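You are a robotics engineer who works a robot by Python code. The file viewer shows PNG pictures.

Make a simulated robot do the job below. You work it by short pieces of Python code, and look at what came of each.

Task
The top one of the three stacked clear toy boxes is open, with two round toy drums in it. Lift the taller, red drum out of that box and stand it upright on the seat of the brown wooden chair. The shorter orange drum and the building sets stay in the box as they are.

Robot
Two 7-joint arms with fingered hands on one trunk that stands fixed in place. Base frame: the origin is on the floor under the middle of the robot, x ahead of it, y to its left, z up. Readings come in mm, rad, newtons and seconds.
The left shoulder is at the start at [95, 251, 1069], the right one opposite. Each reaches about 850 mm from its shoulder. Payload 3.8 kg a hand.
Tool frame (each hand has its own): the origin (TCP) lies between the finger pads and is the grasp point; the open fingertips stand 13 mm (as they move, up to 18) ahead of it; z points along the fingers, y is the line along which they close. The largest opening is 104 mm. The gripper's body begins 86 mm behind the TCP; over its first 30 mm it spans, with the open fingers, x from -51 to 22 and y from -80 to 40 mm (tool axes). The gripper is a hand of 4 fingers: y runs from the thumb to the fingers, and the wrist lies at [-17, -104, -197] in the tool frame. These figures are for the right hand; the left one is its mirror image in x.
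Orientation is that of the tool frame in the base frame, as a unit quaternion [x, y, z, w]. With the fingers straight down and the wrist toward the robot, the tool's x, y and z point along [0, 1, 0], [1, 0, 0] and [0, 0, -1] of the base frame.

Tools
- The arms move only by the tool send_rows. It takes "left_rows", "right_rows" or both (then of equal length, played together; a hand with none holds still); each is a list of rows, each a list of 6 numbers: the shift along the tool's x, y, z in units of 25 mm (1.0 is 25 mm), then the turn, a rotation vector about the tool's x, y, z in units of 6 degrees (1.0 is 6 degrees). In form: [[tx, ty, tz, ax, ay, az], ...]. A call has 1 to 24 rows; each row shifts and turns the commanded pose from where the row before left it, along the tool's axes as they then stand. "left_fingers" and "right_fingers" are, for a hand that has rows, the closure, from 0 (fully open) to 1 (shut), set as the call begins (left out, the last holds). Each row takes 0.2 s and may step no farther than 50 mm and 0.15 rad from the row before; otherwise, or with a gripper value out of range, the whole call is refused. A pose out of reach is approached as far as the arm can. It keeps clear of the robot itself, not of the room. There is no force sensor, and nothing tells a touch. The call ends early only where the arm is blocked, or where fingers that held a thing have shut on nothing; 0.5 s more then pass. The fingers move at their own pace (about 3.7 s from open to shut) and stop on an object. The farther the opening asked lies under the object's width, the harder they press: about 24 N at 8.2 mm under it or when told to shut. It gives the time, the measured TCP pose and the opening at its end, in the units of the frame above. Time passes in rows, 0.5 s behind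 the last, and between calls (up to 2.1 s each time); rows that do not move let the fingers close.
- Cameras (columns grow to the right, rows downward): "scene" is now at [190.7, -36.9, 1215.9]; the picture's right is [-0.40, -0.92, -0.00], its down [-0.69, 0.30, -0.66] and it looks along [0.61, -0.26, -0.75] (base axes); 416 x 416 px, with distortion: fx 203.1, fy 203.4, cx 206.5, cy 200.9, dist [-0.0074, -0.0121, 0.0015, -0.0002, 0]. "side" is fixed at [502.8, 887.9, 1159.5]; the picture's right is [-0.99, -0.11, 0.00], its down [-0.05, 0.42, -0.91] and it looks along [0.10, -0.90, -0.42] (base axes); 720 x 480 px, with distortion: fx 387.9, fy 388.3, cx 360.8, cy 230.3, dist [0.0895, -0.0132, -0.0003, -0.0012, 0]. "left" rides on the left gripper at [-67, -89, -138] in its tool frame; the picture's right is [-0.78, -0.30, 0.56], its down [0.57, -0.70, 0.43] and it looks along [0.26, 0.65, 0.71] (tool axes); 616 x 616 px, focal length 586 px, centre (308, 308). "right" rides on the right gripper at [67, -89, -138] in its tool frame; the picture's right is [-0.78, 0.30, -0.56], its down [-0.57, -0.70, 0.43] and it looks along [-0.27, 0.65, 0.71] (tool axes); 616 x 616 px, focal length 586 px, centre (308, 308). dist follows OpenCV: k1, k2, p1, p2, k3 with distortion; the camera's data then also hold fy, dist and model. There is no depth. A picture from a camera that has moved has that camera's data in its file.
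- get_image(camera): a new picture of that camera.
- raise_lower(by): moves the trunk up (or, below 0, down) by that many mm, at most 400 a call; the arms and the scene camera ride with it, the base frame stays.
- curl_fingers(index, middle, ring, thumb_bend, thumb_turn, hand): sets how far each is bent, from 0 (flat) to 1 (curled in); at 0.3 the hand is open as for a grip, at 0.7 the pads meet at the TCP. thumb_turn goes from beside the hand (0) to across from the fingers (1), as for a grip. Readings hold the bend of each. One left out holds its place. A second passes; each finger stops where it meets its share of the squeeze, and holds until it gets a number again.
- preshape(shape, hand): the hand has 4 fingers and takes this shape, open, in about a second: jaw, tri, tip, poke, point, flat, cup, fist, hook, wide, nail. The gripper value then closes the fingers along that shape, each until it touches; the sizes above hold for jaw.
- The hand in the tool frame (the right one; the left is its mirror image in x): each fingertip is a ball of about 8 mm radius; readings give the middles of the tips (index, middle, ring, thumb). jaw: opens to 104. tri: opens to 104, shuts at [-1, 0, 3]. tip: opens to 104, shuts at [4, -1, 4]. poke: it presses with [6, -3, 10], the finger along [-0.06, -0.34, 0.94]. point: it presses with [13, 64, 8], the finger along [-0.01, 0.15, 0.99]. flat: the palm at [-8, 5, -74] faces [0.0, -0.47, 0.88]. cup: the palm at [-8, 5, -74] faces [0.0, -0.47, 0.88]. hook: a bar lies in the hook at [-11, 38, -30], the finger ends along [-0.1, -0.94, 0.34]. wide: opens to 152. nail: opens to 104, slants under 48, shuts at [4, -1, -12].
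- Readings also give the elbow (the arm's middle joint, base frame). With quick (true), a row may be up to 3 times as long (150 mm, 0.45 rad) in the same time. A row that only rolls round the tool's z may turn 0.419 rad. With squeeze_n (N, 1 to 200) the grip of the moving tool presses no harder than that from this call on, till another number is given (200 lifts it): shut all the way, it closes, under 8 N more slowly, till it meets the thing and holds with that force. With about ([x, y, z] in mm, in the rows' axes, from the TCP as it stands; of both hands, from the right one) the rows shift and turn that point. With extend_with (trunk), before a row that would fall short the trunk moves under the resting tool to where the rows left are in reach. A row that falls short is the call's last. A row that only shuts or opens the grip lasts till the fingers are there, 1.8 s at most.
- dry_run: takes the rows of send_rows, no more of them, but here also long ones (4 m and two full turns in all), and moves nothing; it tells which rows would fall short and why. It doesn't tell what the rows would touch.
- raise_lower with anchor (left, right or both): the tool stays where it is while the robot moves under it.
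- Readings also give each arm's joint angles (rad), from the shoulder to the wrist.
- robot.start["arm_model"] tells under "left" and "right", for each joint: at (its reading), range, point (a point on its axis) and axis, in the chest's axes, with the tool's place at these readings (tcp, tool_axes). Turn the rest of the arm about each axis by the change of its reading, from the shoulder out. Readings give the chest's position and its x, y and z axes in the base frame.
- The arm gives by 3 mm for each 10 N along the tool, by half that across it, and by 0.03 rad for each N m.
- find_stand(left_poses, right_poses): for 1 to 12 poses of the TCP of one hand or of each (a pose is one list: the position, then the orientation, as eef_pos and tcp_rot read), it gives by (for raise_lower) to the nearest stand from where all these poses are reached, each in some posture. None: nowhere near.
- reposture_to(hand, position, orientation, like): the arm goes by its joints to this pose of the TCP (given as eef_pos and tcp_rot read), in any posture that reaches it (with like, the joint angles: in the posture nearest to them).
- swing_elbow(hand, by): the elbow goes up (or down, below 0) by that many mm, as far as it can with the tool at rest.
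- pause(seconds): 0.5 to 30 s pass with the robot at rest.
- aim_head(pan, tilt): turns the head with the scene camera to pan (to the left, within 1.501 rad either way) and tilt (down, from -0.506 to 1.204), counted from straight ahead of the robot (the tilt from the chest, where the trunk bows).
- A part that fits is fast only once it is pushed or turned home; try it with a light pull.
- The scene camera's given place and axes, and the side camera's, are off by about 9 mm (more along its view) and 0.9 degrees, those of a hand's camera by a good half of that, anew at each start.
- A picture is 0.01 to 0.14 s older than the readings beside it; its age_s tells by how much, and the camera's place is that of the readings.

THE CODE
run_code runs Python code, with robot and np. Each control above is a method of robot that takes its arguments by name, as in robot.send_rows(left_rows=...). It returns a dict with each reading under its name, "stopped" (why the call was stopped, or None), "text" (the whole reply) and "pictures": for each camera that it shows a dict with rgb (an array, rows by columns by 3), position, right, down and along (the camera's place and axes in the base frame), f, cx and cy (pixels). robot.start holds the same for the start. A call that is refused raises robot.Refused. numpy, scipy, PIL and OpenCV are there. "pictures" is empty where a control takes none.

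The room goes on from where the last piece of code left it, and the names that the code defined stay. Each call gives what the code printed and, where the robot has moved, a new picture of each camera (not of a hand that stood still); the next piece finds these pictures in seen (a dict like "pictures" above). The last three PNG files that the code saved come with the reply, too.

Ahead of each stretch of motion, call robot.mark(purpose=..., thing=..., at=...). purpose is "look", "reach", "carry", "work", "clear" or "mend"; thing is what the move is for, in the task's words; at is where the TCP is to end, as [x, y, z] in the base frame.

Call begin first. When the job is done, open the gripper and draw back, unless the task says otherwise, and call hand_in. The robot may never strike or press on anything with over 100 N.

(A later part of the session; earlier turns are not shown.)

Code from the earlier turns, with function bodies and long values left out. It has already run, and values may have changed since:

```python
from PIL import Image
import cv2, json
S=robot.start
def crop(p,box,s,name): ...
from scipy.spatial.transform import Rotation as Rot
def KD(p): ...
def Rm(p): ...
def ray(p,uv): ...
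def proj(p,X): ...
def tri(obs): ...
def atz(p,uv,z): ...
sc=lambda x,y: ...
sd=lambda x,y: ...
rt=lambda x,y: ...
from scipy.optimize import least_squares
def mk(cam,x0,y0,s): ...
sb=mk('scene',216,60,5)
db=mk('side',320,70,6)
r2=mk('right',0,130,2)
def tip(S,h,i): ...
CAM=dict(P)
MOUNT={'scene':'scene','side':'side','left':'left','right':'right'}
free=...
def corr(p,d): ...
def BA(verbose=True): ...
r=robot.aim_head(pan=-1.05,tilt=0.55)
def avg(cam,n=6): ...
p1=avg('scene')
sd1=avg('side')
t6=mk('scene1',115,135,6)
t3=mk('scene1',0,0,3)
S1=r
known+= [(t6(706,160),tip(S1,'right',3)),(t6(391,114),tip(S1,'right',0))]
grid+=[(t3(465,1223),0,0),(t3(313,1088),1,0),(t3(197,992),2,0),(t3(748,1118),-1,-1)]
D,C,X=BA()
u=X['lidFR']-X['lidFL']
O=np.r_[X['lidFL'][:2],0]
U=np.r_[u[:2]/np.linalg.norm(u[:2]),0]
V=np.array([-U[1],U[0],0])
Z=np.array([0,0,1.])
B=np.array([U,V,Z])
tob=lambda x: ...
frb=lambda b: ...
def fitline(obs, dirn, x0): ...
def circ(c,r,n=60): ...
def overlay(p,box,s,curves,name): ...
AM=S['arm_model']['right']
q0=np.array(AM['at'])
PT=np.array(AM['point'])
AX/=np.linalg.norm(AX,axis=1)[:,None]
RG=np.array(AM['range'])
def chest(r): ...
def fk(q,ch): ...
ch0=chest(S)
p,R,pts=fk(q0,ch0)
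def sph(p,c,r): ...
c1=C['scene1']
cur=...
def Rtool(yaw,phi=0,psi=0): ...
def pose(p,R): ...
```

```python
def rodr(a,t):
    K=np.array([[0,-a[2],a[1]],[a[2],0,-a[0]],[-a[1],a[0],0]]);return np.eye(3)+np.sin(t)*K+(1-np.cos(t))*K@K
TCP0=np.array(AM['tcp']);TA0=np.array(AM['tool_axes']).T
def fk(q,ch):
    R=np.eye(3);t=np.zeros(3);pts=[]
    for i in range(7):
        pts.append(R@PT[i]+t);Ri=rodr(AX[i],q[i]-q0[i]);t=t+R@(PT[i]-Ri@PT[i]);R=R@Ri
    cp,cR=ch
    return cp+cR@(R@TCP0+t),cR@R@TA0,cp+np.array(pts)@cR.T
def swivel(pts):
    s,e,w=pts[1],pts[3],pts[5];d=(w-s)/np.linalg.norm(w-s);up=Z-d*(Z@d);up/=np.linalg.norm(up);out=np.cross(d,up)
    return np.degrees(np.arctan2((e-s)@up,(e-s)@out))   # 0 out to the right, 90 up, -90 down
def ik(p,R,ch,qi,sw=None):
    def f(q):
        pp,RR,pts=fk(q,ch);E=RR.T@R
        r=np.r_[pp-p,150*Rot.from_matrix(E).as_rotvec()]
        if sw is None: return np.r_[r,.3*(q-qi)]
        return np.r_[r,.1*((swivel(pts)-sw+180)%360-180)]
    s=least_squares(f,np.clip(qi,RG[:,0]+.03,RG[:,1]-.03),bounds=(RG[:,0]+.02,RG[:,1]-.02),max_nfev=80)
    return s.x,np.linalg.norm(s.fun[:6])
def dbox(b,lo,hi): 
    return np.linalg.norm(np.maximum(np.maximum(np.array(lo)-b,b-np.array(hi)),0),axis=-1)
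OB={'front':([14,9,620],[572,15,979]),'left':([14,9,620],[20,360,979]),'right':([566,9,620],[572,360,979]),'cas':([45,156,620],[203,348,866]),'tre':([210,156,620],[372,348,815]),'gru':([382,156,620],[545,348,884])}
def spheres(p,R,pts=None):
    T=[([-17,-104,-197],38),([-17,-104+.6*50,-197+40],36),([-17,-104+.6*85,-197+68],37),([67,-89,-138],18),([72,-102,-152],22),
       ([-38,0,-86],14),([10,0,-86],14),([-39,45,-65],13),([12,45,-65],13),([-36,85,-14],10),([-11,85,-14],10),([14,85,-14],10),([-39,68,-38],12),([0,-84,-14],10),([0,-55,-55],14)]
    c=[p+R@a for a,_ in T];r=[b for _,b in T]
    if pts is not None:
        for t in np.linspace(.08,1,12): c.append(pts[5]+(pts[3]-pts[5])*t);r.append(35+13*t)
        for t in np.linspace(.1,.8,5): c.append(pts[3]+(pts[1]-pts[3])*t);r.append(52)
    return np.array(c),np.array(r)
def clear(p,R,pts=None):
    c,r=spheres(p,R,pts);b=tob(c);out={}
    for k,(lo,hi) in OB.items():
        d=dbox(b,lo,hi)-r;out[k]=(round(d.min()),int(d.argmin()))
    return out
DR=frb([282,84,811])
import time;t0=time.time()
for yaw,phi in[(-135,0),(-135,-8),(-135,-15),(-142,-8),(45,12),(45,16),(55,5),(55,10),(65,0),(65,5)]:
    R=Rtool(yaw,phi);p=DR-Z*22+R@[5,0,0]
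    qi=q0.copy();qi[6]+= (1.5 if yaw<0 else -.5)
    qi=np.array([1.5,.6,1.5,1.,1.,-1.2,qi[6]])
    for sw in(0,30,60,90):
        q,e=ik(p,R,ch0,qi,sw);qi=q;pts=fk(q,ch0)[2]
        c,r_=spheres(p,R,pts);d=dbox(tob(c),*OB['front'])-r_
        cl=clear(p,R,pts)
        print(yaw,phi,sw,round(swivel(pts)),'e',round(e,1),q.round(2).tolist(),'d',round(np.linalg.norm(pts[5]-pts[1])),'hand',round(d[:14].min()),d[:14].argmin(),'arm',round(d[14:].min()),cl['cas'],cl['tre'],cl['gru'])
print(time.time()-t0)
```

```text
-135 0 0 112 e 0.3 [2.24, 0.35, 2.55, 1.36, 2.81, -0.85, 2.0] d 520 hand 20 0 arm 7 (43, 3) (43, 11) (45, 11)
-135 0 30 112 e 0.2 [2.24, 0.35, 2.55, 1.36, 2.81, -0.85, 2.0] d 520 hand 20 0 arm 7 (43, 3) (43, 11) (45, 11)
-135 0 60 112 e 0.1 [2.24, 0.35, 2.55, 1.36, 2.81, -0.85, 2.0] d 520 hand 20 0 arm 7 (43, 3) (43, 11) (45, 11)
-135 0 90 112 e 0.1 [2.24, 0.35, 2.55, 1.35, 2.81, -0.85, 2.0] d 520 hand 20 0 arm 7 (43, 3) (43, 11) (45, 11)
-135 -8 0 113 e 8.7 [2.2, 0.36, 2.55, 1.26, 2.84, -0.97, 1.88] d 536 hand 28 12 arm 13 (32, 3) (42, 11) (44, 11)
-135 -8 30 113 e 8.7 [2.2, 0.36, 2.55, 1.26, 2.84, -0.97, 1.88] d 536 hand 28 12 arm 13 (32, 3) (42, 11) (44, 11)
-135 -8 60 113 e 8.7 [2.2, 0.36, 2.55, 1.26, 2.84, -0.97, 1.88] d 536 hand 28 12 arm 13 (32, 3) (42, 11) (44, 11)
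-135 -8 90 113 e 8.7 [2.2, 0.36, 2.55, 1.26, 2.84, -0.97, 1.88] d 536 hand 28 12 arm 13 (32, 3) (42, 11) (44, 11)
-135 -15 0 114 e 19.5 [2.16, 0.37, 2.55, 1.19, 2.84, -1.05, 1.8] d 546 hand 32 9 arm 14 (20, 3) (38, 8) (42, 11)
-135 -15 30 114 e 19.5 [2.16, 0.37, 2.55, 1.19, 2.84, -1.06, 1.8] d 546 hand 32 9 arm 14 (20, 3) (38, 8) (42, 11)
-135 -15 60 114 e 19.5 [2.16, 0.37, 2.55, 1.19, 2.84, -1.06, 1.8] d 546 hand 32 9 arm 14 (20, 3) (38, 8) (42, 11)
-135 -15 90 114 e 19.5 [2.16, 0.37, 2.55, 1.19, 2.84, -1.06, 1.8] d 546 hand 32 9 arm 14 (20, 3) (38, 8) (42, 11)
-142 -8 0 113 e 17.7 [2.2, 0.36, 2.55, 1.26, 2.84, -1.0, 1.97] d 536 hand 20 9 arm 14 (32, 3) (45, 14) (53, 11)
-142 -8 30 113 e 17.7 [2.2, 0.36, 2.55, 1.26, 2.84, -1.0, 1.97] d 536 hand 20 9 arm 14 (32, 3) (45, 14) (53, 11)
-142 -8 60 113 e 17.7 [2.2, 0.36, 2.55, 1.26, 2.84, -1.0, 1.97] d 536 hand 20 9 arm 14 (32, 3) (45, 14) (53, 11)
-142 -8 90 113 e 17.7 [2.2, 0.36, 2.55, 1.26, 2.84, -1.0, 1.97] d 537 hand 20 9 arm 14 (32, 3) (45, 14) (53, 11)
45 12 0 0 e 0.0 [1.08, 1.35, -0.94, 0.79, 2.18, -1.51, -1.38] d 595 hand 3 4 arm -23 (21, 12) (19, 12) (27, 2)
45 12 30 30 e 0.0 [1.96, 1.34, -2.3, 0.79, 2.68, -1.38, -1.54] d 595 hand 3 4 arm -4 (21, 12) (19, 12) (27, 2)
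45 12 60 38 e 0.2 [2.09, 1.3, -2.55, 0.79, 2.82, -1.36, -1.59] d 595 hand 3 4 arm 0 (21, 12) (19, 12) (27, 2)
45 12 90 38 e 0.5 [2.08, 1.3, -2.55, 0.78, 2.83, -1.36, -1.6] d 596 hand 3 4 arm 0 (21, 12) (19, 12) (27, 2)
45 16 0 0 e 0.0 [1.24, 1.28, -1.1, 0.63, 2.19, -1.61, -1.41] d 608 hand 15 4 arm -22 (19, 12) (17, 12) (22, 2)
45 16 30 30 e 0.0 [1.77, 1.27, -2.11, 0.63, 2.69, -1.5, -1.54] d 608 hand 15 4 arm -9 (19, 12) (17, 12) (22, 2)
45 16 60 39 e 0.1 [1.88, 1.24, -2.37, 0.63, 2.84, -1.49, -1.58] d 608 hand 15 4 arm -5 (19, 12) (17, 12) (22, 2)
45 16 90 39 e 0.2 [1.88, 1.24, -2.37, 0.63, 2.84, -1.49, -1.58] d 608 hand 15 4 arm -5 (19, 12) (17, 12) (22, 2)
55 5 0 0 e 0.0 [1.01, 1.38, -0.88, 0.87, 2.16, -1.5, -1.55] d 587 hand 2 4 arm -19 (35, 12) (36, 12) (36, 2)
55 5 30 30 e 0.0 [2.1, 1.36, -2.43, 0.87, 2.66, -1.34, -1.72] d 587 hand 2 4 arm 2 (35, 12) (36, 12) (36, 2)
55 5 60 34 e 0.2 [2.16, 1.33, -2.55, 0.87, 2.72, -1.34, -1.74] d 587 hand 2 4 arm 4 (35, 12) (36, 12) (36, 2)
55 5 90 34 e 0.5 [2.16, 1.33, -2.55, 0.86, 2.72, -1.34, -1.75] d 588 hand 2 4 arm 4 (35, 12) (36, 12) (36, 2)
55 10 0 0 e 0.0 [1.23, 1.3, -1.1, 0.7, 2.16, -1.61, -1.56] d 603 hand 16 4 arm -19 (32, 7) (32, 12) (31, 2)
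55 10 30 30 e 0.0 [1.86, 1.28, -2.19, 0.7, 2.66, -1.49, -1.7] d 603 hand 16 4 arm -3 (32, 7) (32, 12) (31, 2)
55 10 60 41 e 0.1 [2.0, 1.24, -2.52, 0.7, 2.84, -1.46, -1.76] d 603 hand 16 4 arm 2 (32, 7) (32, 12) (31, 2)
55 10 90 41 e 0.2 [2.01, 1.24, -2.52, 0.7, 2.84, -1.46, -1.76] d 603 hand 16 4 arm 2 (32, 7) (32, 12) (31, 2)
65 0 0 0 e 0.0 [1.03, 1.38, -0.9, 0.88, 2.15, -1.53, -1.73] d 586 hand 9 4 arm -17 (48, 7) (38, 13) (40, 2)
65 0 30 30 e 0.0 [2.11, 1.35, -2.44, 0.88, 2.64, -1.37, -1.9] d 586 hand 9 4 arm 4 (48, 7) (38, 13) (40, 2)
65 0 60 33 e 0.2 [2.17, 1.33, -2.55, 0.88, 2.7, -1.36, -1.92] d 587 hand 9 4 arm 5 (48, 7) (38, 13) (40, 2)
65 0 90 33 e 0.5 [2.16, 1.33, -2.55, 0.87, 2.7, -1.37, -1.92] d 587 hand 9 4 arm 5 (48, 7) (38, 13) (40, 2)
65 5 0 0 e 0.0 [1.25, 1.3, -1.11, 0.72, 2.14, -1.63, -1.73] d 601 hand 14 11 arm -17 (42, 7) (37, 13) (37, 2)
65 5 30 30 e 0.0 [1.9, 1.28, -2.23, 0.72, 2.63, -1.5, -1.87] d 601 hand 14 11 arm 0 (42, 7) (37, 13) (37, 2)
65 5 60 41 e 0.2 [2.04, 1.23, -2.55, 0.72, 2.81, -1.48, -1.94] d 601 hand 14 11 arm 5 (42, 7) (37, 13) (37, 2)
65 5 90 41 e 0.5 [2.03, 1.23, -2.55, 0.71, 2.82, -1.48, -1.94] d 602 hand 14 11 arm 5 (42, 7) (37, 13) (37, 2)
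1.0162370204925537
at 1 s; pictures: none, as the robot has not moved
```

```python
def chest_h(h):
    # guess: first unbows, then rises
    L=390;z=382+h
    th=np.arccos(min(1,z/L));Rc=Rot.from_euler('y',th).as_matrix()
    return np.array([L*np.sin(th),-2,690+z]),Rc
rng=np.random.default_rng(0)
def sols(p,R,ch,sw):
    out=[]
    for q5,q6 in[(1.8,-1.3),(-1.8,-1.3),(1.2,1.3),(-1.2,1.3)]:
        for q7 in(-1.5,1.5):
            q,e=ik(p,R,ch,np.array([1.6,.9,-1.7,1.,q5,q6,q7]),sw)
            if e<1 and abs(swivel(fk(q,ch)[2])-sw)<25 and not any(np.abs(q-o).max()<.1 for o in out): out.append(q)
    return out
for nm,ch in[('now',ch0),('+100 straight',chest_h(100)),('+100 bowed',(ch0[0]+[0,0,100],ch0[1])),('-30',chest_h(-30))]:
  print(nm)
  for yaw,phi,psi in[(-135,-6,0),(-135,-12,0),(-135,-12,10),(65,4,0),(65,4,10)]:
    R=Rtool(yaw,phi,psi);p=DR-Z*22+R@[5,0,0]
    for sw in(30,60):
      for q in sols(p,R,ch,sw):
        pts=fk(q,ch)[2];c,r_=spheres(p,R,pts);d=dbox(tob(c),*OB['front'])-r_;cl=clear(p,R,pts)
        print(yaw,phi,psi,sw,round(swivel(pts)),q.round(2).tolist(),'d',round(np.linalg.norm(pts[5]-pts[1])),'hand',round(d[:14].min()),d[:14].argmin(),'arm',round(d[14:].min()),cl['cas'],cl['tre'],cl['gru'],tob(pts[5]))
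```

```text
58, 1.73, -0.92] d 561 hand 31 9 arm 6 (25, 3) (41, 11) (43, 11) [177.6 113.7 983.7]
-135 -12 0 60 39 [2.12, 1.03, -2.55, 1.09, 1.69, -1.64, 2.21] d 561 hand 31 9 arm 11 (25, 3) (41, 11) (43, 11) [177.6 113.8 983.7]
-135 -12 0 60 39 [2.12, 1.03, -2.55, 1.09, -1.45, 1.64, -0.93] d 561 hand 31 9 arm 11 (25, 3) (41, 11) (43, 11) [177.6 113.8 983.7]
-135 -12 10 30 30 [2.13, 1.15, -2.42, 1.11, 1.68, -1.62, 2.17] d 558 hand 28 9 arm 18 (40, 3) (38, 8) (46, 11) [213.4 116.7 998.6]
-135 -12 10 30 30 [-1.01, 1.99, 0.72, 1.11, -1.46, 1.62, -0.97] d 558 hand 28 9 arm 18 (40, 3) (38, 8) (46, 11) [213.4 116.7 998.6]
-135 -12 10 30 30 [2.13, 1.15, -2.42, 1.11, -1.46, 1.62, -0.97] d 558 hand 28 9 arm 18 (40, 3) (38, 8) (46, 11) [213.4 116.7 998.6]
-135 -12 10 60 60 [-0.81, 2.23, 0.09, 1.11, -1.01, 1.36, -1.06] d 558 hand 28 9 arm 32 (40, 3) (38, 8) (46, 11) [213.4 116.7 998.6]
65 4 0 30 30 [1.94, 1.3, -2.27, 0.76, 2.63, -1.47, -1.87] d 598 hand 13 11 arm 1 (43, 7) (37, 13) (37, 2) [371.7 143.4 984.3]
65 4 0 30 30 [1.94, 1.3, -2.27, 0.76, -0.51, 1.47, 1.27] d 598 hand 13 11 arm 1 (43, 7) (37, 13) (37, 2) [371.7 143.4 984.3]
65 4 0 60 39 [2.06, 1.25, -2.55, 0.76, 2.79, -1.45, -1.93] d 598 hand 13 11 arm 6 (43, 7) (37, 13) (37, 2) [371.7 143.7 984.1]
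65 4 0 60 39 [2.06, 1.25, -2.55, 0.76, -0.35, 1.45, 1.21] d 598 hand 13 11 arm 6 (43, 7) (37, 13) (37, 2) [371.7 143.7 984.1]
65 4 0 60 78 [-0.95, 2.12, -0.15, 0.76, -2.84, -1.44, -2.19] d 598 hand 13 11 arm 19 (43, 7) (37, 13) (37, 2) [371.8 143.4 984.2]
65 4 10 30 30 [2.2, 1.3, -2.51, 0.95, 2.47, -1.34, -1.74] d 579 hand 11 4 arm 17 (44, 7) (38, 13) (43, 13) [337.7 132.3 999.4]
65 4 10 30 30 [-0.95, 1.84, 0.63, 0.95, -0.67, 1.34, 1.4] d 579 hand 11 4 arm 17 (44, 7) (38, 13) (43, 13) [337.7 132.3 999.4]
65 4 10 30 30 [2.2, 1.3, -2.51, 0.95, -0.67, 1.34, 1.4] d 579 hand 11 4 arm 17 (44, 7) (38, 13) (43, 13) [337.7 132.3 999.4]
65 4 10 60 60 [-0.76, 2.06, -0.01, 0.95, -0.15, 1.25, 1.17] d 579 hand 11 4 arm 31 (44, 7) (38, 13) (43, 13) [337.7 132.3 999.4]
65 4 10 60 85 [-0.82, 2.24, -0.35, 0.95, -2.84, -1.26, -2.18] d 579 hand 11 4 arm 36 (44, 7) (38, 13) (43, 13) [337.8 132.2 999.4]
+100 straight
+100 bowed
-135 -6 0 30 30 [1.66, 1.08, -2.08, 1.06, 1.43, -1.54, 2.37] d 565 hand 27 12 arm 12 (35, 3) (42, 11) (44, 11) [177.6  93.2 985.7]
-135 -6 0 30 30 [1.66, 1.08, -2.08, 1.06, -1.71, 1.54, -0.77] d 565 hand 27 12 arm 12 (35, 3) (42, 11) (44, 11) [177.6  93.1 985.7]
-135 -6 0 60 48 [1.88, 0.97, -2.55, 1.06, 1.7, -1.37, 2.37] d 565 hand 27 12 arm 19 (35, 3) (42, 11) (44, 11) [177.5  93.2 985.7]
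-135 -6 0 60 48 [1.88, 0.97, -2.55, 1.06, -1.44, 1.37, -0.77] d 565 hand 27 12 arm 19 (35, 3) (42, 11) (44, 11) [177.5  93.2 985.7]
-135 -12 0 30 30 [1.6, 1.01, -2.03, 0.9, 1.49, -1.6, 2.21] d 585 hand 31 9 arm 16 (25, 3) (41, 11) (43, 11) [177.6 113.7 983.7]
-135 -12 0 30 30 [1.6, 1.01, -2.03, 0.9, -1.65, 1.6, -0.93] d 585 hand 31 9 arm 16 (25, 3) (41, 11) (43, 11) [177.6 113.7 983.7]
-135 -12 0 60 52 [1.81, 0.91, -2.55, 0.89, 1.83, -1.43, 2.19] d 585 hand 31 9 arm 25 (25, 3) (41, 11) (43, 11) [177.6 113.7 983.7]
-135 -12 0 60 52 [1.81, 0.91, -2.55, 0.89, -1.31, 1.43, -0.95] d 585 hand 31 9 arm 25 (25, 3) (41, 11) (43, 11) [177.6 113.7 983.7]
-135 -12 10 30 30 [1.65, 1.1, -2.05, 0.94, 1.61, -1.5, 2.16] d 580 hand 28 9 arm 29 (40, 3) (38, 8) (46, 11) [213.4 116.7 998.6]
-135 -12 10 30 30 [1.65, 1.1, -2.05, 0.94, -1.53, 1.5, -0.98] d 580 hand 28 9 arm 29 (40, 3) (38, 8) (46, 11) [213.4 116.7 998.6]
-135 -12 10 60 49 [1.87, 1.0, -2.55, 0.94, 1.91, -1.34, 2.13] d 580 hand 28 9 arm 36 (40, 3) (38, 8) (46, 11) [213.3 116.8 998.5]
-135 -12 10 60 49 [1.87, 1.0, -2.55, 0.94, -1.23, 1.34, -1.01] d 580 hand 28 9 arm 36 (40, 3) (38, 8) (46, 11) [213.3 116.8 998.5]
65 4 0 30 30 [1.3, 1.1, -1.71, 0.38, 2.61, -1.51, -2.05] d 620 hand 13 11 arm 9 (43, 7) (37, 13) (37, 2) [371.7 143.4 984.3]
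65 4 0 30 30 [1.3, 1.1, -1.71, 0.38, -0.53, 1.51, 1.09] d 620 hand 13 11 arm 9 (43, 7) (37, 13) (37, 2) [371.7 143.4 984.3]
65 4 0 60 44 [1.39, 1.09, -2.02, 0.38, 2.84, -1.49, -2.09] d 620 hand 13 11 arm 12 (43, 7) (37, 13) (37, 2) [371.6 143.4 984.3]
65 4 0 60 60 [1.48, 1.06, -2.38, 0.38, -0.01, 1.48, 0.99] d 620 hand 13 11 arm 14 (43, 7) (37, 13) (37, 2) [371.7 143.4 984.3]
65 4 10 30 30 [1.47, 1.23, -1.87, 0.74, 2.44, -1.28, -1.86] d 599 hand 11 4 arm 27 (44, 7) (38, 13) (43, 13) [337.7 132.3 999.4]
65 4 10 30 30 [1.48, 1.23, -1.88, 0.74, -0.7, 1.28, 1.28] d 599 hand 11 4 arm 27 (44, 7) (38, 13) (43, 13) [337.7 132.3 999.4]
65 4 10 60 52 [1.77, 1.15, -2.51, 0.74, 2.84, -1.21, -1.99] d 599 hand 11 4 arm 36 (44, 7) (38, 13) (43, 13) [337.7 132.3 999.4]
65 4 10 60 54 [1.78, 1.14, -2.55, 0.74, -0.27, 1.21, 1.14] d 599 hand 11 4 arm 36 (44, 7) (38, 13) (43, 13) [337.7 132.4 999.4]
-30
-135 -6 0 30 11 [2.78, 1.49, -2.55, 1.62, 1.27, -1.92, 2.4] d 470 hand 27 12 arm -11 (35, 3) (42, 11) (44, 11) [177.4  93.3 985.7]
-135 -6 0 30 30 [0.0, 1.87, -0.0, 1.63, -1.64, 1.67, -0.7] d 470 hand 27 12 arm 9 (35, 3) (42, 11) (44, 11) [177.5  93.1 985.7]
-135 -6 0 30 11 [2.78, 1.49, -2.55, 1.62, -1.87, 1.92, -0.75] d 470 hand 27 12 arm -11 (35, 3) (42, 11) (44, 11) [177.4  93.3 985.6]
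-135 -6 0 30 30 [0.0, 1.87, -0.0, 1.63, 1.5, -1.67, 2.44] d 470 hand 27 12 arm 9 (35, 3) (42, 11) (44, 11) [177.6  93.2 985.7]
-135 -6 0 60 60 [-0.11, 2.23, -0.28, 1.63, -1.28, 1.28, -0.74] d 470 hand 27 12 arm 23 (35, 3) (42, 11) (44, 11) [177.5  93.1 985.7]
-135 -6 0 60 60 [-0.11, 2.23, -0.28, 1.63, 1.86, -1.28, 2.4] d 470 hand 27 12 arm 24 (35, 3) (42, 11) (44, 11) [177.6  93.2 985.7]
-135 -12 0 30 16 [2.72, 1.42, -2.55, 1.52, 1.38, -1.9, 2.31] d 490 hand 31 9 arm -3 (25, 3) (41, 11) (43, 11) [177.5 113.8 983.7]
-135 -12 0 30 30 [-0.16, 1.88, 0.15, 1.52, -1.58, 1.72, -0.81] d 490 hand 31 9 arm 13 (25, 3) (41, 11) (43, 11) [177.6 113.7 983.7]
-135 -12 0 30 16 [2.72, 1.42, -2.55, 1.52, -1.76, 1.9, -0.83] d 490 hand 31 9 arm -3 (25, 3) (41, 11) (43, 11) [177.5 113.8 983.7]
-135 -12 0 30 30 [-0.16, 1.88, 0.15, 1.52, 1.56, -1.72, 2.33] d 490 hand 31 9 arm 13 (25, 3) (41, 11) (43, 11) [177.6 113.7 983.7]
-135 -12 0 60 60 [-0.19, 2.22, -0.22, 1.52, -1.21, 1.36, -0.87] d 490 hand 31 9 arm 32 (25, 3) (41, 11) (43, 11) [177.6 113.7 983.7]
-135 -12 0 60 60 [-0.19, 2.22, -0.22, 1.52, 1.93, -1.36, 2.27] d 490 hand 31 9 arm 32 (25, 3) (41, 11) (43, 11) [177.6 113.7 983.7]
-135 -12 10 30 8 [2.84, 1.53, -2.55, 1.51, 1.39, -1.89, 2.25] d 492 hand 28 9 arm -3 (40, 3) (38, 8) (46, 11) [213.2 116.9 998.5]
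-135 -12 10 30 30 [0.09, 1.86, -0.09, 1.51, -1.47, 1.61, -0.88] d 492 hand 28 9 arm 23 (40, 3) (38, 8) (46, 11) [213.3 116.7 998.6]
-135 -12 10 30 8 [2.84, 1.53, -2.55, 1.51, -1.75, 1.89, -0.89] d 492 hand 28 9 arm -3 (40, 3) (38, 8) (46, 11) [213.2 116.9 998.5]
-135 -12 10 60 60 [-0.07, 2.2, -0.34, 1.51, -1.08, 1.26, -0.99] d 492 hand 28 9 arm 42 (40, 3) (38, 8) (46, 11) [213.3 116.7 998.6]
65 4 0 30 30 [0.63, 1.76, -0.69, 1.16, 2.6, -1.41, -1.85] d 551 hand 13 11 arm 7 (43, 7) (37, 13) (37, 2) [371.7 143.4 984.3]
65 4 0 30 30 [0.63, 1.76, -0.69, 1.16, -0.54, 1.41, 1.29] d 551 hand 13 11 arm 7 (43, 7) (37, 13) (37, 2) [371.7 143.4 984.3]
65 4 0 60 45 [0.29, 1.87, -0.58, 1.16, 2.84, -1.35, -1.99] d 551 hand 13 11 arm 20 (43, 7) (37, 13) (37, 2) [371.6 143.4 984.3]
65 4 0 60 60 [0.07, 1.99, -0.6, 1.16, -0.04, 1.32, 1.0] d 551 hand 13 11 arm 30 (43, 7) (37, 13) (37, 2) [371.7 143.4 984.3]
65 4 0 60 80 [-0.17, 2.14, -0.69, 1.16, -2.84, -1.35, -2.35] d 551 hand 13 11 arm 38 (43, 7) (37, 13) (37, 2) [371.8 143.3 984.2]
65 4 10 30 30 [0.63, 1.81, -0.67, 1.31, 2.44, -1.3, -1.72] d 529 hand 11 4 arm 20 (44, 7) (38, 13) (43, 13) [337.7 132.3 999.4]
65 4 10 30 30 [0.63, 1.81, -0.67, 1.31, -0.7, 1.3, 1.42] d 529 hand 11 4 arm 20 (44, 7) (38, 13) (43, 13) [337.7 132.3 999.4]
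65 4 10 60 54 [0.2, 2.01, -0.6, 1.31, 2.84, -1.17, -1.96] d 529 hand 11 4 arm 38 (44, 7) (38, 13) (43, 13) [337.7 132.3 999.4]
65 4 10 60 60 [0.12, 2.06, -0.61, 1.31, -0.19, 1.16, 1.11] d 529 hand 11 4 arm 41 (44, 7) (38, 13) (43, 13) [337.7 132.3 999.4]
at 1 s; pictures: none, as the robot has not moved
```

```python
def cur_pose(r): return np.array(r['right_eef_pos']),Rot.from_quat(r['right_tcp_rot']).as_matrix()
def rows_for(p,R,poses):
    rows=[]
    for p2,R2 in poses:
        rows.append(list(map(float,np.r_[R.T@(p2-p)/25,np.degrees(Rot.from_matrix(R.T@R2).as_rotvec())/6])));p,R=p2,R2
    return rows
pc,Rc=cur_pose(S1)
Rg=Rtool(-135,-10,6);pg=DR-Z*24+Rg@[5,0,0]
d=robot.dry_run(right_rows=rows_for(pc,Rc,[(pg+Z*260,Rg),(pg+Z*130,Rg),(pg,Rg)]))
print(d)
for z in(500,700,800,900,1000,1200,1400):
    print(z,[(x,robot.find_stand(right_poses=[pose([x,-270,z],Rtool(0,0,30))])['by']) for x in(700,760,800,840,880,920,960,1000,1040)])
```

```text
{'stopped': None, 'text': 'every row is in reach\nright fingertips at the last pose, as now bent (base frame): [[411.0, -691.0, 778.0], [394.0, -675.0, 780.0], [379.0, -659.0, 789.0], [488.0, -601.0, 794.0]]', 'every row is in reach': '', 'right fingertips at the last pose, as now bent (base frame)': [[411.0, -691.0, 778.0], [394.0, -675.0, 780.0], [379.0, -659.0, 789.0], [488.0, -601.0, 794.0]], 'pictures': {}}
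500 [(700, -200.0), (760, None), (800, None), (840, None), (880, None), (920, None), (960, None), (1000, None), (1040, None)]
700 [(700, -200.0), (760, -200.0), (800, None), (840, None), (880, None), (920, None), (960, None), (1000, None), (1040, None)]
800 [(700, -200.0), (760, None), (800, None), (840, None), (880, None), (920, None), (960, None), (1000, None), (1040, None)]
900 [(700, -200.0), (760, None), (800, None), (840, None), (880, None), (920, None), (960, None), (1000, None), (1040, None)]
1000 [(700, None), (760, None), (800, None), (840, None), (880, None), (920, None), (960, None), (1000, None), (1040, None)]
1200 [(700, None), (760, None), (800, None), (840, None), (880, None), (920, None), (960, None), (1000, None), (1040, None)]
1400 [(700, None), (760, None), (800, None), (840, None), (880, None), (920, None), (960, None), (1000, None), (1040, None)]
at 1 s; pictures: scene, side
```

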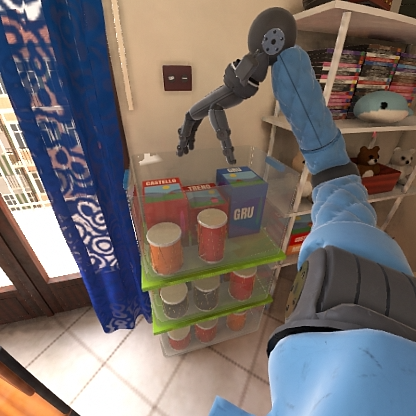

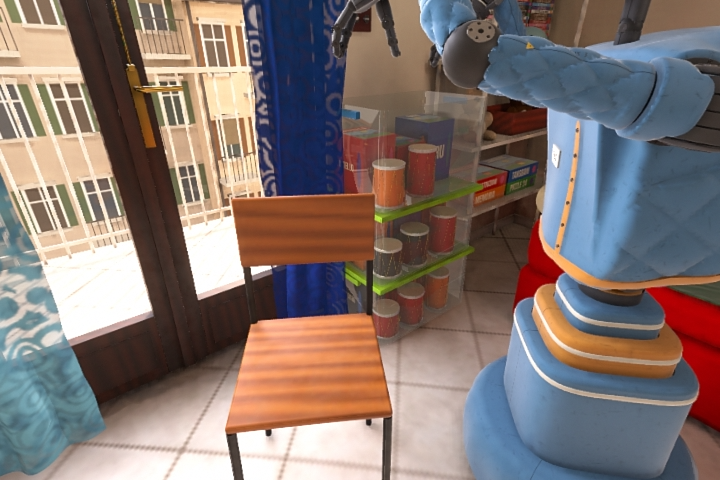

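```python
Rp=Rtool(0,0,0);W=np.array([-16.8,-104.5,-196.6])
t0=time.time()
for zw in(700,870,970,1070,1200,1400):
    print(zw,[(x,robot.find_stand(right_poses=[pose(np.array([x,-251,zw])-Rp@W,Rp)])['by']) for x in range(560,800,20)],round(time.time()-t0))
```

```text
700 [(560, -100.0), (580, -200.0), (600, -200.0), (620, -200.0), (640, -200.0), (660, -200.0), (680, -200.0), (700, -200.0), (720, -200.0), (740, -200.0), (760, None), (780, None)] 1
870 [(560, -100.0), (580, -100.0), (600, -100.0), (620, -100.0), (640, -200.0), (660, -200.0), (680, -200.0), (700, -200.0), (720, -200.0), (740, -200.0), (760, -200.0), (780, None)] 2
970 [(560, 0.0), (580, 0.0), (600, -100.0), (620, -100.0), (640, -200.0), (660, -200.0), (680, -200.0), (700, -200.0), (720, -200.0), (740, -200.0), (760, -200.0), (780, None)] 3
1070 [(560, 0.0), (580, 0.0), (600, -100.0), (620, -100.0), (640, -200.0), (660, -200.0), (680, -200.0), (700, -200.0), (720, -200.0), (740, None), (760, None), (780, None)] 3
1200 [(560, 0.0), (580, 0.0), (600, 0.0), (620, 0.0), (640, -100.0), (660, -100.0), (680, -100.0), (700, None), (720, None), (740, None), (760, None), (780, None)] 4
1400 [(560, 200.0), (580, 200.0), (600, 200.0), (620, None), (640, None), (660, None), (680, None), (700, None), (720, None), (740, None), (760, None), (780, None)] 5
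at 1 s; pictures: scene, side
```

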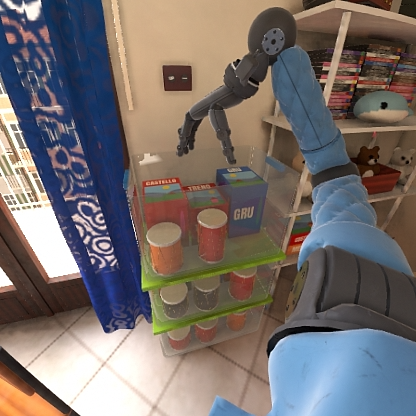

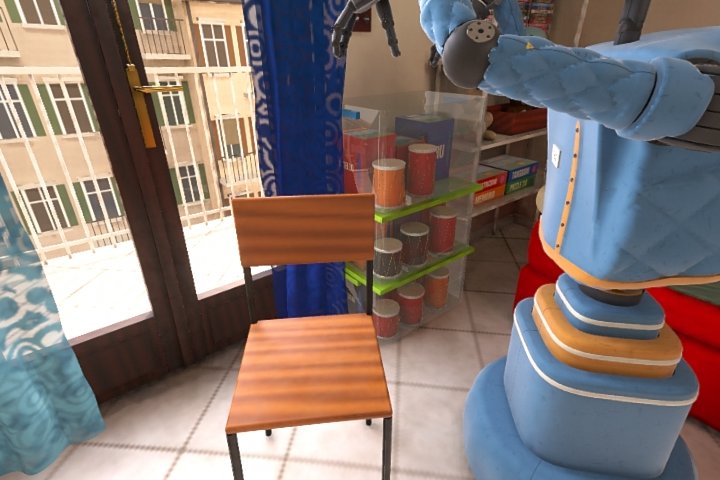

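```python
robot.mark(purpose="reach",thing="red drum",at=[float(v) for v in pg])
r=robot.preshape(shape='wide',hand='right')
def show(r):
    print('stopped',r['stopped'],'t',r['clock'])
    for k in('right_eef_pos','right_tcp_rot','right_opening','right_bend','right_fingertips','right_joint angles','right_elbow','chest position','left_eef_pos'): print(' ',k,r[k])
show(r)
p2=corr(avg('scene'),D['scene'])
def ortho(cam,p,R,x,name,s=5):
    ys=np.arange(110,-110,-1/s);zs=np.arange(-130,30,1/s);Y,Zz=np.meshgrid(ys,zs)
    Q=p+np.c_[np.full(Y.size,x),Y.ravel(),Zz.ravel()]@R.T
    c=(Q-cam['position'])@Rm(cam).T;n=c[:,:2]/c[:,2:];r2_=(n**2).sum(1,keepdims=True);K,Dd=KD(cam)
    uv=(n*(1+Dd[0]*r2_+Dd[1]*r2_**2)*[K[0,0],K[1,1]]+K[:2,2]).reshape(*Y.shape,2).astype('float32')
    im=cv2.remap(np.asarray(cam['rgb']).astype('float32'),uv[...,0],uv[...,1],cv2.INTER_CUBIC)
    im=(255*(np.clip(im,0,255)/255)**.7).astype('uint8')
    for y in range(-100,101,20): cv2.line(im,((110-y)*s,0),((110-y)*s,im.shape[0]),(0,255,255) if y==0 else (0,150,150),1)
    for z in range(-120,30,20): cv2.line(im,(0,(z+130)*s),(im.shape[1],(z+130)*s),(0,255,255) if z==0 else (0,150,150),1)
    Image.fromarray(im).save(name)
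ortho(c1,*cur_pose(S1),5,'a.png');ortho(p2,*cur_pose(r),5,'b.png')
ortho(corr(sd1,D['side']),np.array(S['left_eef_pos']),Rot.from_quat(S['left_tcp_rot']).as_matrix(),0,'c.png')
```

```text
stopped None t 2.3
  right_eef_pos [374.5, -465.5, 1107.7]
  right_tcp_rot [0.706, 0.708, -0.001, -0.002]
  right_opening 150.8
  right_bend [0.15, 0.16, 0.15, 0.0, 0.96]
  right_fingertips [[14.5, 81.8, -13.1], [-10.6, 83.1, -12.0], [-37.3, 81.4, -13.9], [0.0, -83.0, -12.8]]
  right_joint angles [0.297, 1.491, 0.89, 2.051, 1.667, -1.901, 0.442]
  right_elbow [110.5, -574.2, 1069.0]
  chest position [78.9, -2.2, 1072.0]
  left_eef_pos [596.6, -25.3, 1145.5]
at 2 s; pictures: scene, right, side, a.png, b.png, c.png
```

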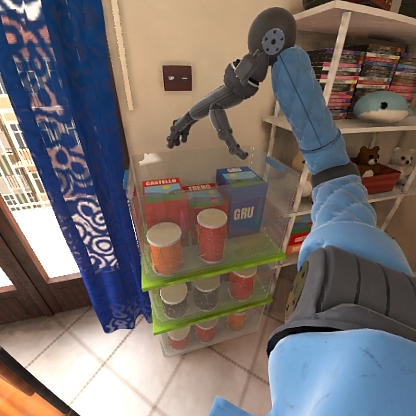

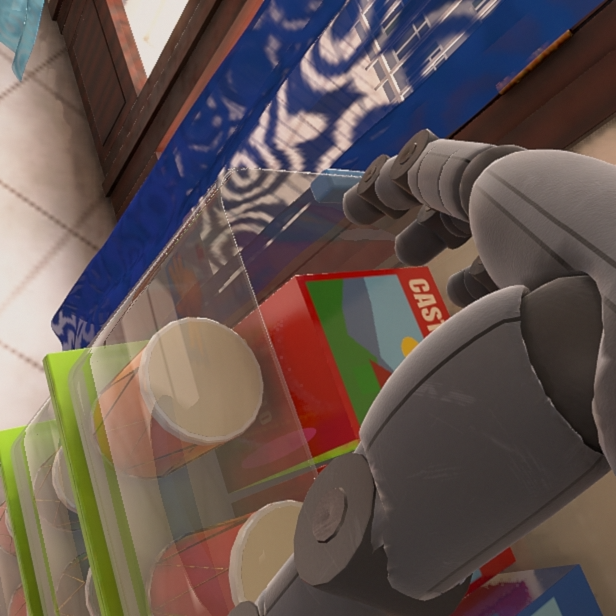

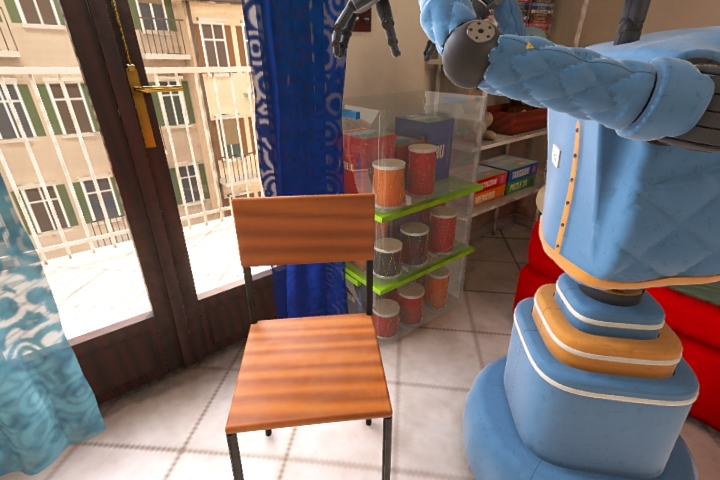

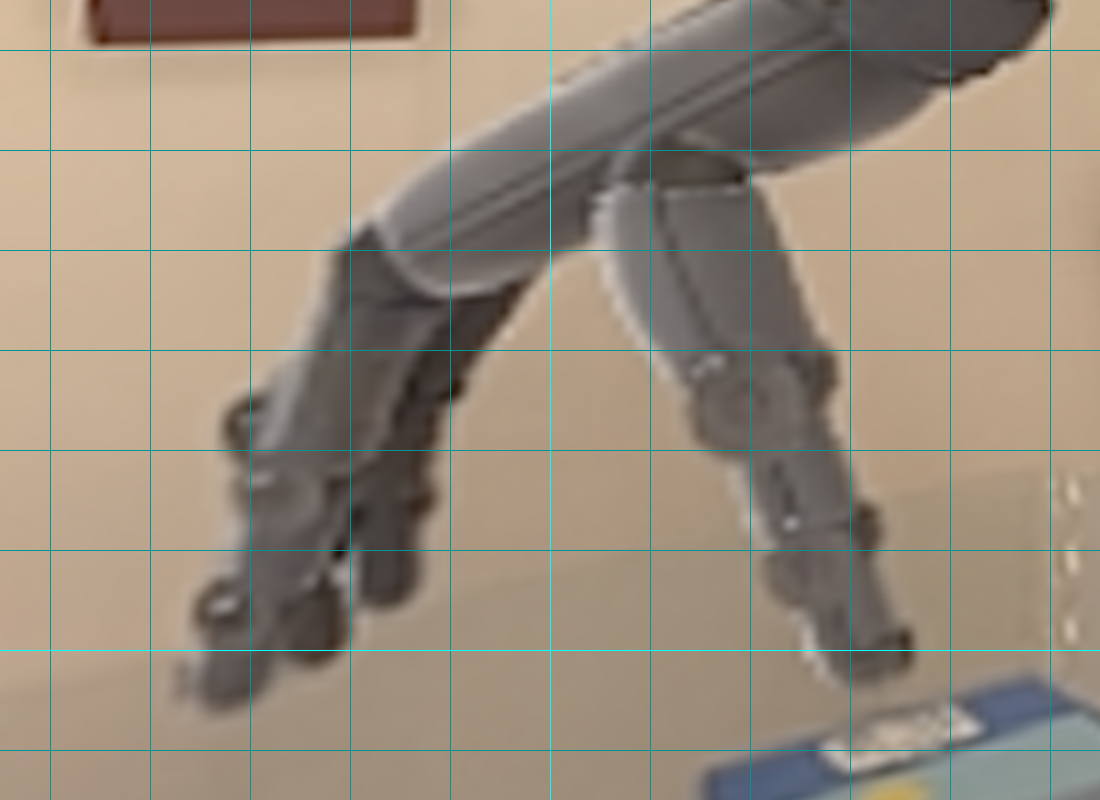

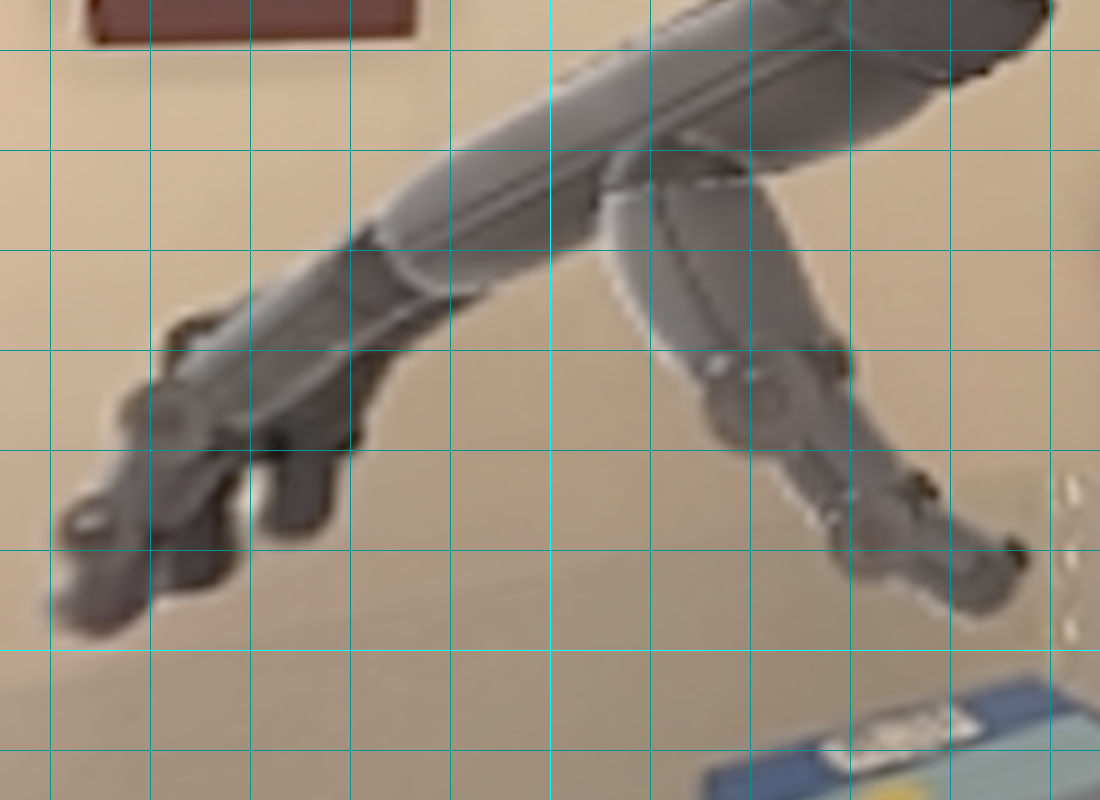

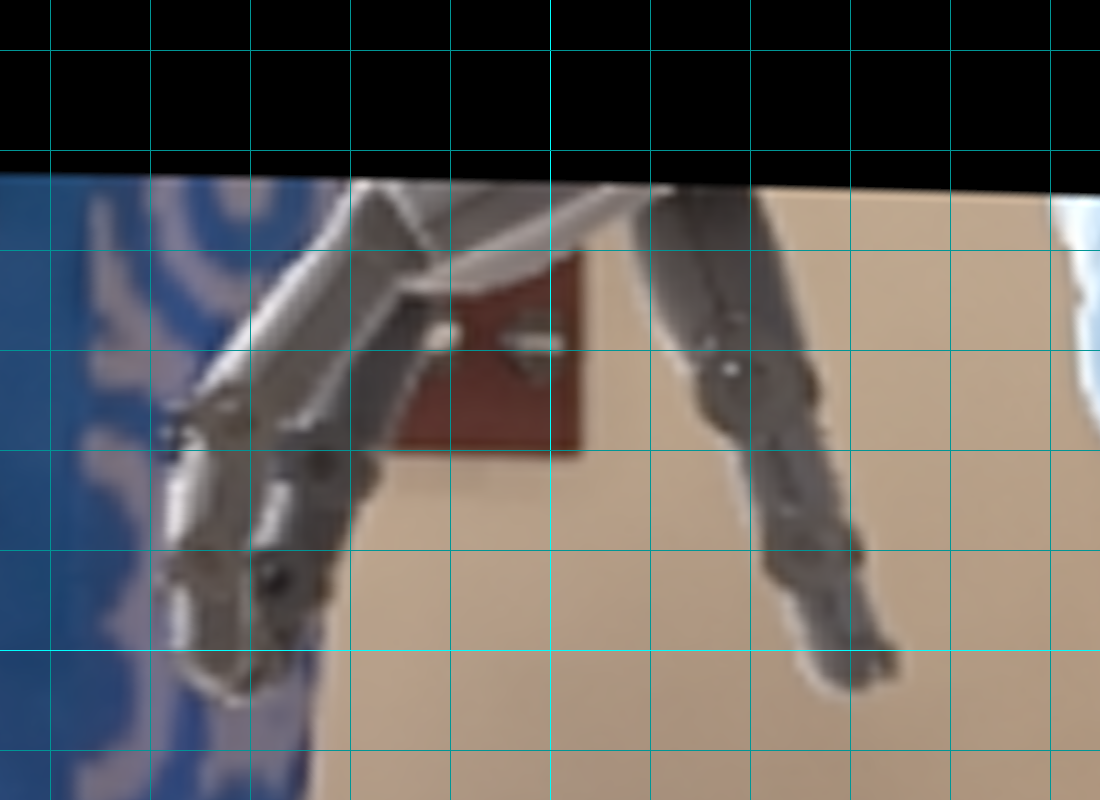

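```python
from scipy.interpolate import PchipInterpolator
G=np.array([-5,10.,-1])   # point between the tips at the grip, tool frame
def par(p,R):
    # -> [gx,gy,gz,yaw,phi,psi]
    e=Rot.from_matrix(Rtool(0).T@R).as_euler('ZYX',degrees=True)
    return np.r_[p+R@G,-e[0],e[1],e[2]]
def unpar(w):
    R=Rtool(*w[3:]);return w[:3]-R@G,R
def path(ws,n,ease=.25):
    ws=np.array(ws,float);seg=np.maximum(np.linalg.norm(np.diff(ws[:,:3],axis=0),axis=1)/40,np.linalg.norm(np.diff(ws[:,3:],axis=0),axis=1)/7.5)
    s=np.r_[0,np.cumsum(seg)];f=PchipInterpolator(s/s[-1],ws)
    tt=np.linspace(0,1,400);w=f(tt);ds=np.maximum(np.linalg.norm(np.diff(w[:,:3],axis=0),axis=1)/40,np.linalg.norm(np.diff(w[:,3:],axis=0),axis=1)/7.5);ss=np.r_[0,np.cumsum(ds)]
    t=(np.arange(n)+.5)/n;v=np.minimum(1,np.minimum(t,1-t)/ease+.1);c=np.cumsum(v)/v.sum()
    return [unpar(x) for x in f(np.interp(c*ss[-1],ss,tt))]
def lim(rows):
    a=np.array(rows);return round(np.linalg.norm(a[:,:3],axis=1).max()*25,1),round(np.radians(np.linalg.norm(a[:,3:],axis=1).max()*6),3)
def sim(r,poses,step=2,ch=None,q=None):
    q=np.array(r['right_joint angles']) if q is None else q;ch=chest(r) if ch is None else ch
    for i,(p,R) in enumerate(poses):
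        q,e=ik(p,R,ch,q);pts=fk(q,ch)[2];cl=clear(p,R,pts);k=min(cl,key=lambda k:cl[k][0])
        if i%step==step-1 or i==len(poses)-1: print(i,p,'e',round(e,1),q.round(2).tolist(),'sw',round(swivel(pts)),'el',pts[3],k,cl[k])
    return q
pc,Rc=cur_pose(r)
wg=np.r_[DR-Z*12,-135,-6,7];wh=wg.copy();wh[2]=1030;wh[4]=-3
po=path([par(pc,Rc),np.r_[425,-575,1085,-75,0,4],wh],23,.2)
rows=rows_for(pc,Rc,po);print(lim(rows),robot.dry_run(right_rows=rows)['text'])
q=sim(r,po+path([wh,wg],10))
```

```text
(np.float64(11.4), np.float64(0.123)) every row is in reach
right fingertips at the last pose, as now bent (base frame): [[404.0, -703.0, 1035.0], [384.0, -686.0, 1035.0], [367.0, -667.0, 1038.0], [509.0, -578.0, 1055.0]]
1 [ 377.9 -471.7 1107.6] e 0.0 [0.28, 1.5, 0.87, 2.04, 1.62, -1.9, 0.49] sw -42 el [ 113.4 -574.2 1070.6] front (132, 9)
3 [ 386.  -486.1 1106.5] e 0.0 [0.26, 1.53, 0.85, 2.03, 1.53, -1.92, 0.62] sw -39 el [ 113.3 -574.  1079.4] front (130, 10)
5 [ 396.6 -504.9 1103.4] e 0.0 [0.22, 1.58, 0.82, 2.01, 1.43, -1.94, 0.8] sw -33 el [ 114.2 -573.2 1093.4] front (127, 11)
7 [ 406.8 -523.2 1098.7] e 0.0 [0.18, 1.64, 0.78, 1.97, 1.35, -1.96, 0.99] sw -26 el [ 116.6 -571.4 1110.2] front (129, 11)
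9 [ 416.3 -541.3 1093. ] e 0.0 [0.12, 1.7, 0.73, 1.91, 1.31, -1.98, 1.19] sw -19 el [ 121.4 -568.  1129.2] front (126, 9)
11 [ 425.  -559.  1086.6] e 0.0 [0.09, 1.79, 0.65, 1.83, 1.31, -1.99, 1.39] sw -11 el [ 127.3 -562.1 1152.2] front (121, 9)
13 [ 432.6 -576.4 1079. ] e 0.0 [0.03, 1.87, 0.59, 1.72, 1.34, -1.99, 1.59] sw -3 el [ 137.7 -554.  1174.4] front (113, 9)
15 [ 439.6 -593.6 1068.2] e 0.0 [-0.06, 1.95, 0.55, 1.6, 1.4, -1.99, 1.77] sw 4 el [ 153.8 -544.6 1191.9] front (101, 13)
17 [ 445.5 -610.4 1054.7] e 0.0 [-0.17, 2.02, 0.53, 1.45, 1.48, -1.99, 1.93] sw 11 el [ 174.4 -534.7 1203. ] front (86, 9)
19 [ 449.9 -625.6 1040.4] e 0.0 [-0.28, 2.08, 0.52, 1.29, 1.56, -1.99, 2.06] sw 17 el [ 196.4 -525.5 1207.1] front (70, 9)
21 [ 451.9 -634.  1031.7] e 0.0 [-0.35, 2.11, 0.51, 1.19, 1.62, -1.99, 2.13] sw 20 el [ 209.8 -520.3 1206.9] front (60, 9)
23 [ 452.2 -635.7 1021.3] e 0.0 [-0.37, 2.1, 0.51, 1.19, 1.63, -1.98, 2.16] sw 20 el [ 211.9 -521.2 1203.2] front (51, 9)
25 [ 452.2 -635.7  972.1] e 0.0 [-0.43, 2.05, 0.49, 1.25, 1.63, -1.9, 2.22] sw 22 el [ 211.1 -530.  1184.7] front (28, 9)
27 [ 452.2 -635.7  914.3] e 0.0 [-0.53, 2.02, 0.48, 1.29, 1.63, -1.8, 2.27] sw 25 el [ 215.4 -535.6 1164.9] front (25, 12)
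29 [ 452.2 -635.7  856.5] e 0.0 [-0.67, 2.01, 0.48, 1.29, 1.65, -1.67, 2.31] sw 29 el [ 226.  -536.5 1146.6] front (26, 12)
31 [ 452.2 -635.7  807.4] e 0.0 [-0.81, 2.03, 0.49, 1.26, 1.68, -1.56, 2.32] sw 34 el [ 239.9 -533.7 1130.2] front (26, 12)
32 [ 452.2 -635.7  798.7] e 0.0 [-0.83, 2.04, 0.49, 1.25, 1.69, -1.54, 2.32] sw 35 el [ 242.8 -532.9 1127. ] front (24, 17)
at 2 s; pictures: scene, side
```

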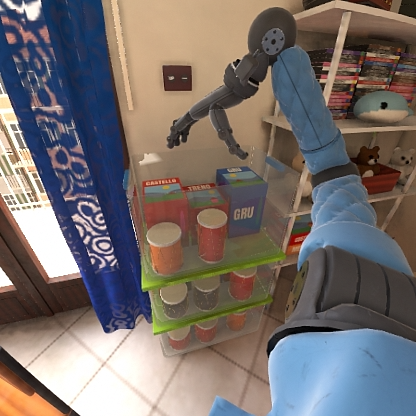

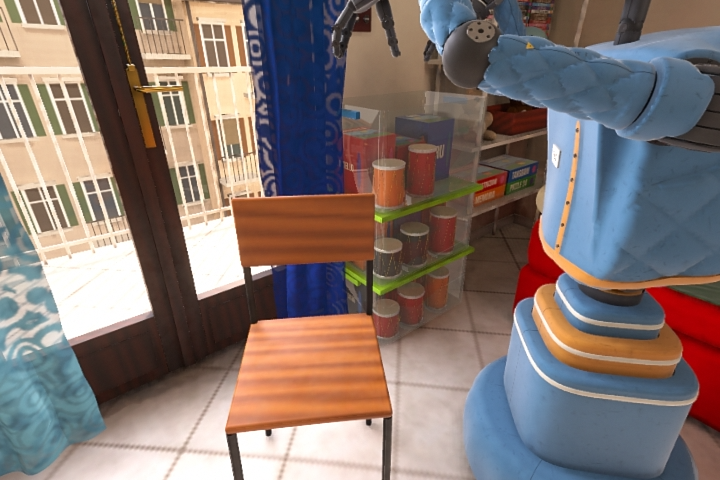

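```python
robot.mark(purpose="reach",thing="red drum",at=[float(v) for v in po[-1][0]])
r=robot.send_rows(right_rows=rows);show(r)
cmd=po[-1]
def state(r):
    p,R=cur_pose(r);q=np.array(r['right_joint angles']);pp,RR,pts=fk(q,chest(r))
    print('par',par(p,R),'err',p-cmd[0],'fk-read',pp-p,'sw',round(swivel(pts)),clear(p,R,pts))
state(r)
```

```text
stopped None t 7.4
  right_eef_pos [453.4, -636.8, 1029.0]
  right_tcp_rot [0.921, -0.383, 0.002, -0.066]
  right_opening 151.5
  right_bend [0.14, 0.16, 0.12, 0.0, 0.96]
  right_fingertips [[14.2, 83.4, -14.2], [-11.0, 84.0, -12.2], [-37.0, 84.1, -16.0], [0.6, -83.5, -13.0]]
  right_joint angles [-0.244, 2.262, 0.168, 1.196, 1.862, -1.819, 2.122]
  right_elbow [211.9, -496.4, 1244.7]
  chest position [79.3, -2.2, 1072.2]
  left_eef_pos [596.5, -26.1, 1146.0]
par [ 442.8 -640.4 1029.  -135.    -2.7    7.1] err [ 1.2 -1.1 -1. ] fk-read [-3.7  1.7  4.9] sw 37 {'front': (58, 9), 'left': (176, 13), 'right': (205, 11), 'cas': (188, 13), 'tre': (213, 11), 'gru': (148, 11)}
at 7 s; pictures: scene, right, side
```

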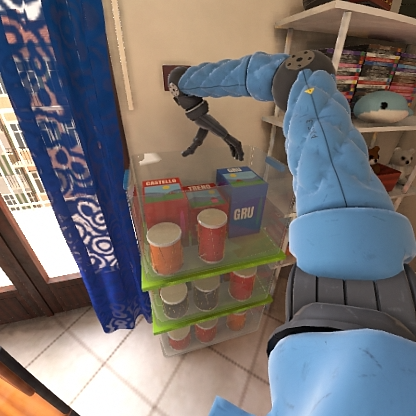

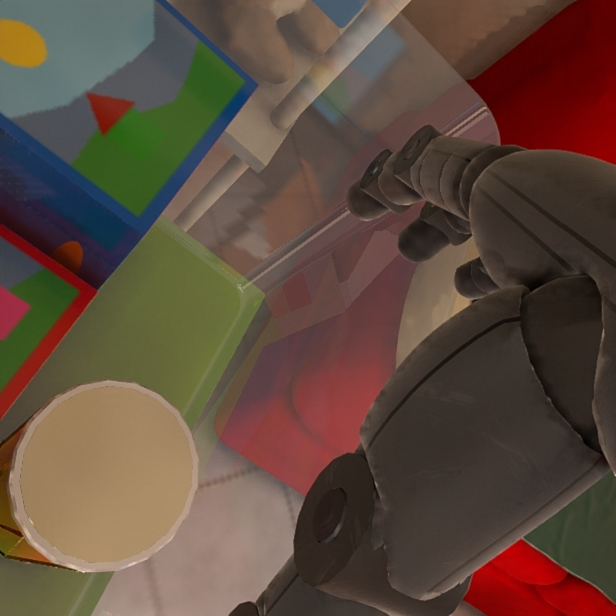

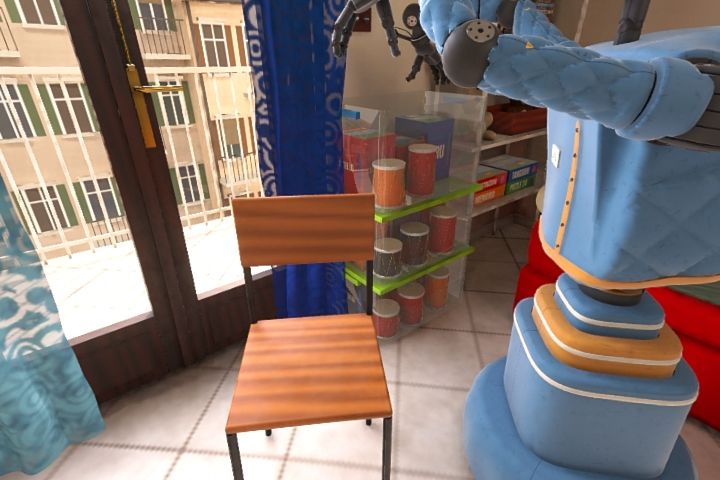

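```python
S2=r
CAM['right2']=seen['right'];MOUNT['right2']='right'
CAM['scene2']=avg('scene');MOUNT['scene2']='scene'
CAM['side2']=avg('side');MOUNT['side2']='side'
c=corr(CAM['right2'],D['right'])
rim=frb([[u_,11,978] for u_ in range(20,571,10)]+[[570,v_,978] for v_ in range(11,340,10)])
overlay(c,(0,0,616,616),2,[circ(DR,55.5),rim]+[sph(c,tip(r,'right',i),8) for i in range(4)]+[sph(c,X[k],2) for k in('gruFL','gruFR','treFR','lidFR')],'a.png')
c=corr(CAM['scene2'],D['scene']);overlay(c,(150,50,290,180),8,[sph(c,tip(r,'right',i),8) for i in range(4)],'b.png')
c=corr(CAM['side2'],D['side']);overlay(c,(370,0,490,110),8,[sph(c,tip(r,'right',i),8) for i in range(4)],'c.png')
```

```text
at 7 s; pictures: a.png, b.png, c.png
```

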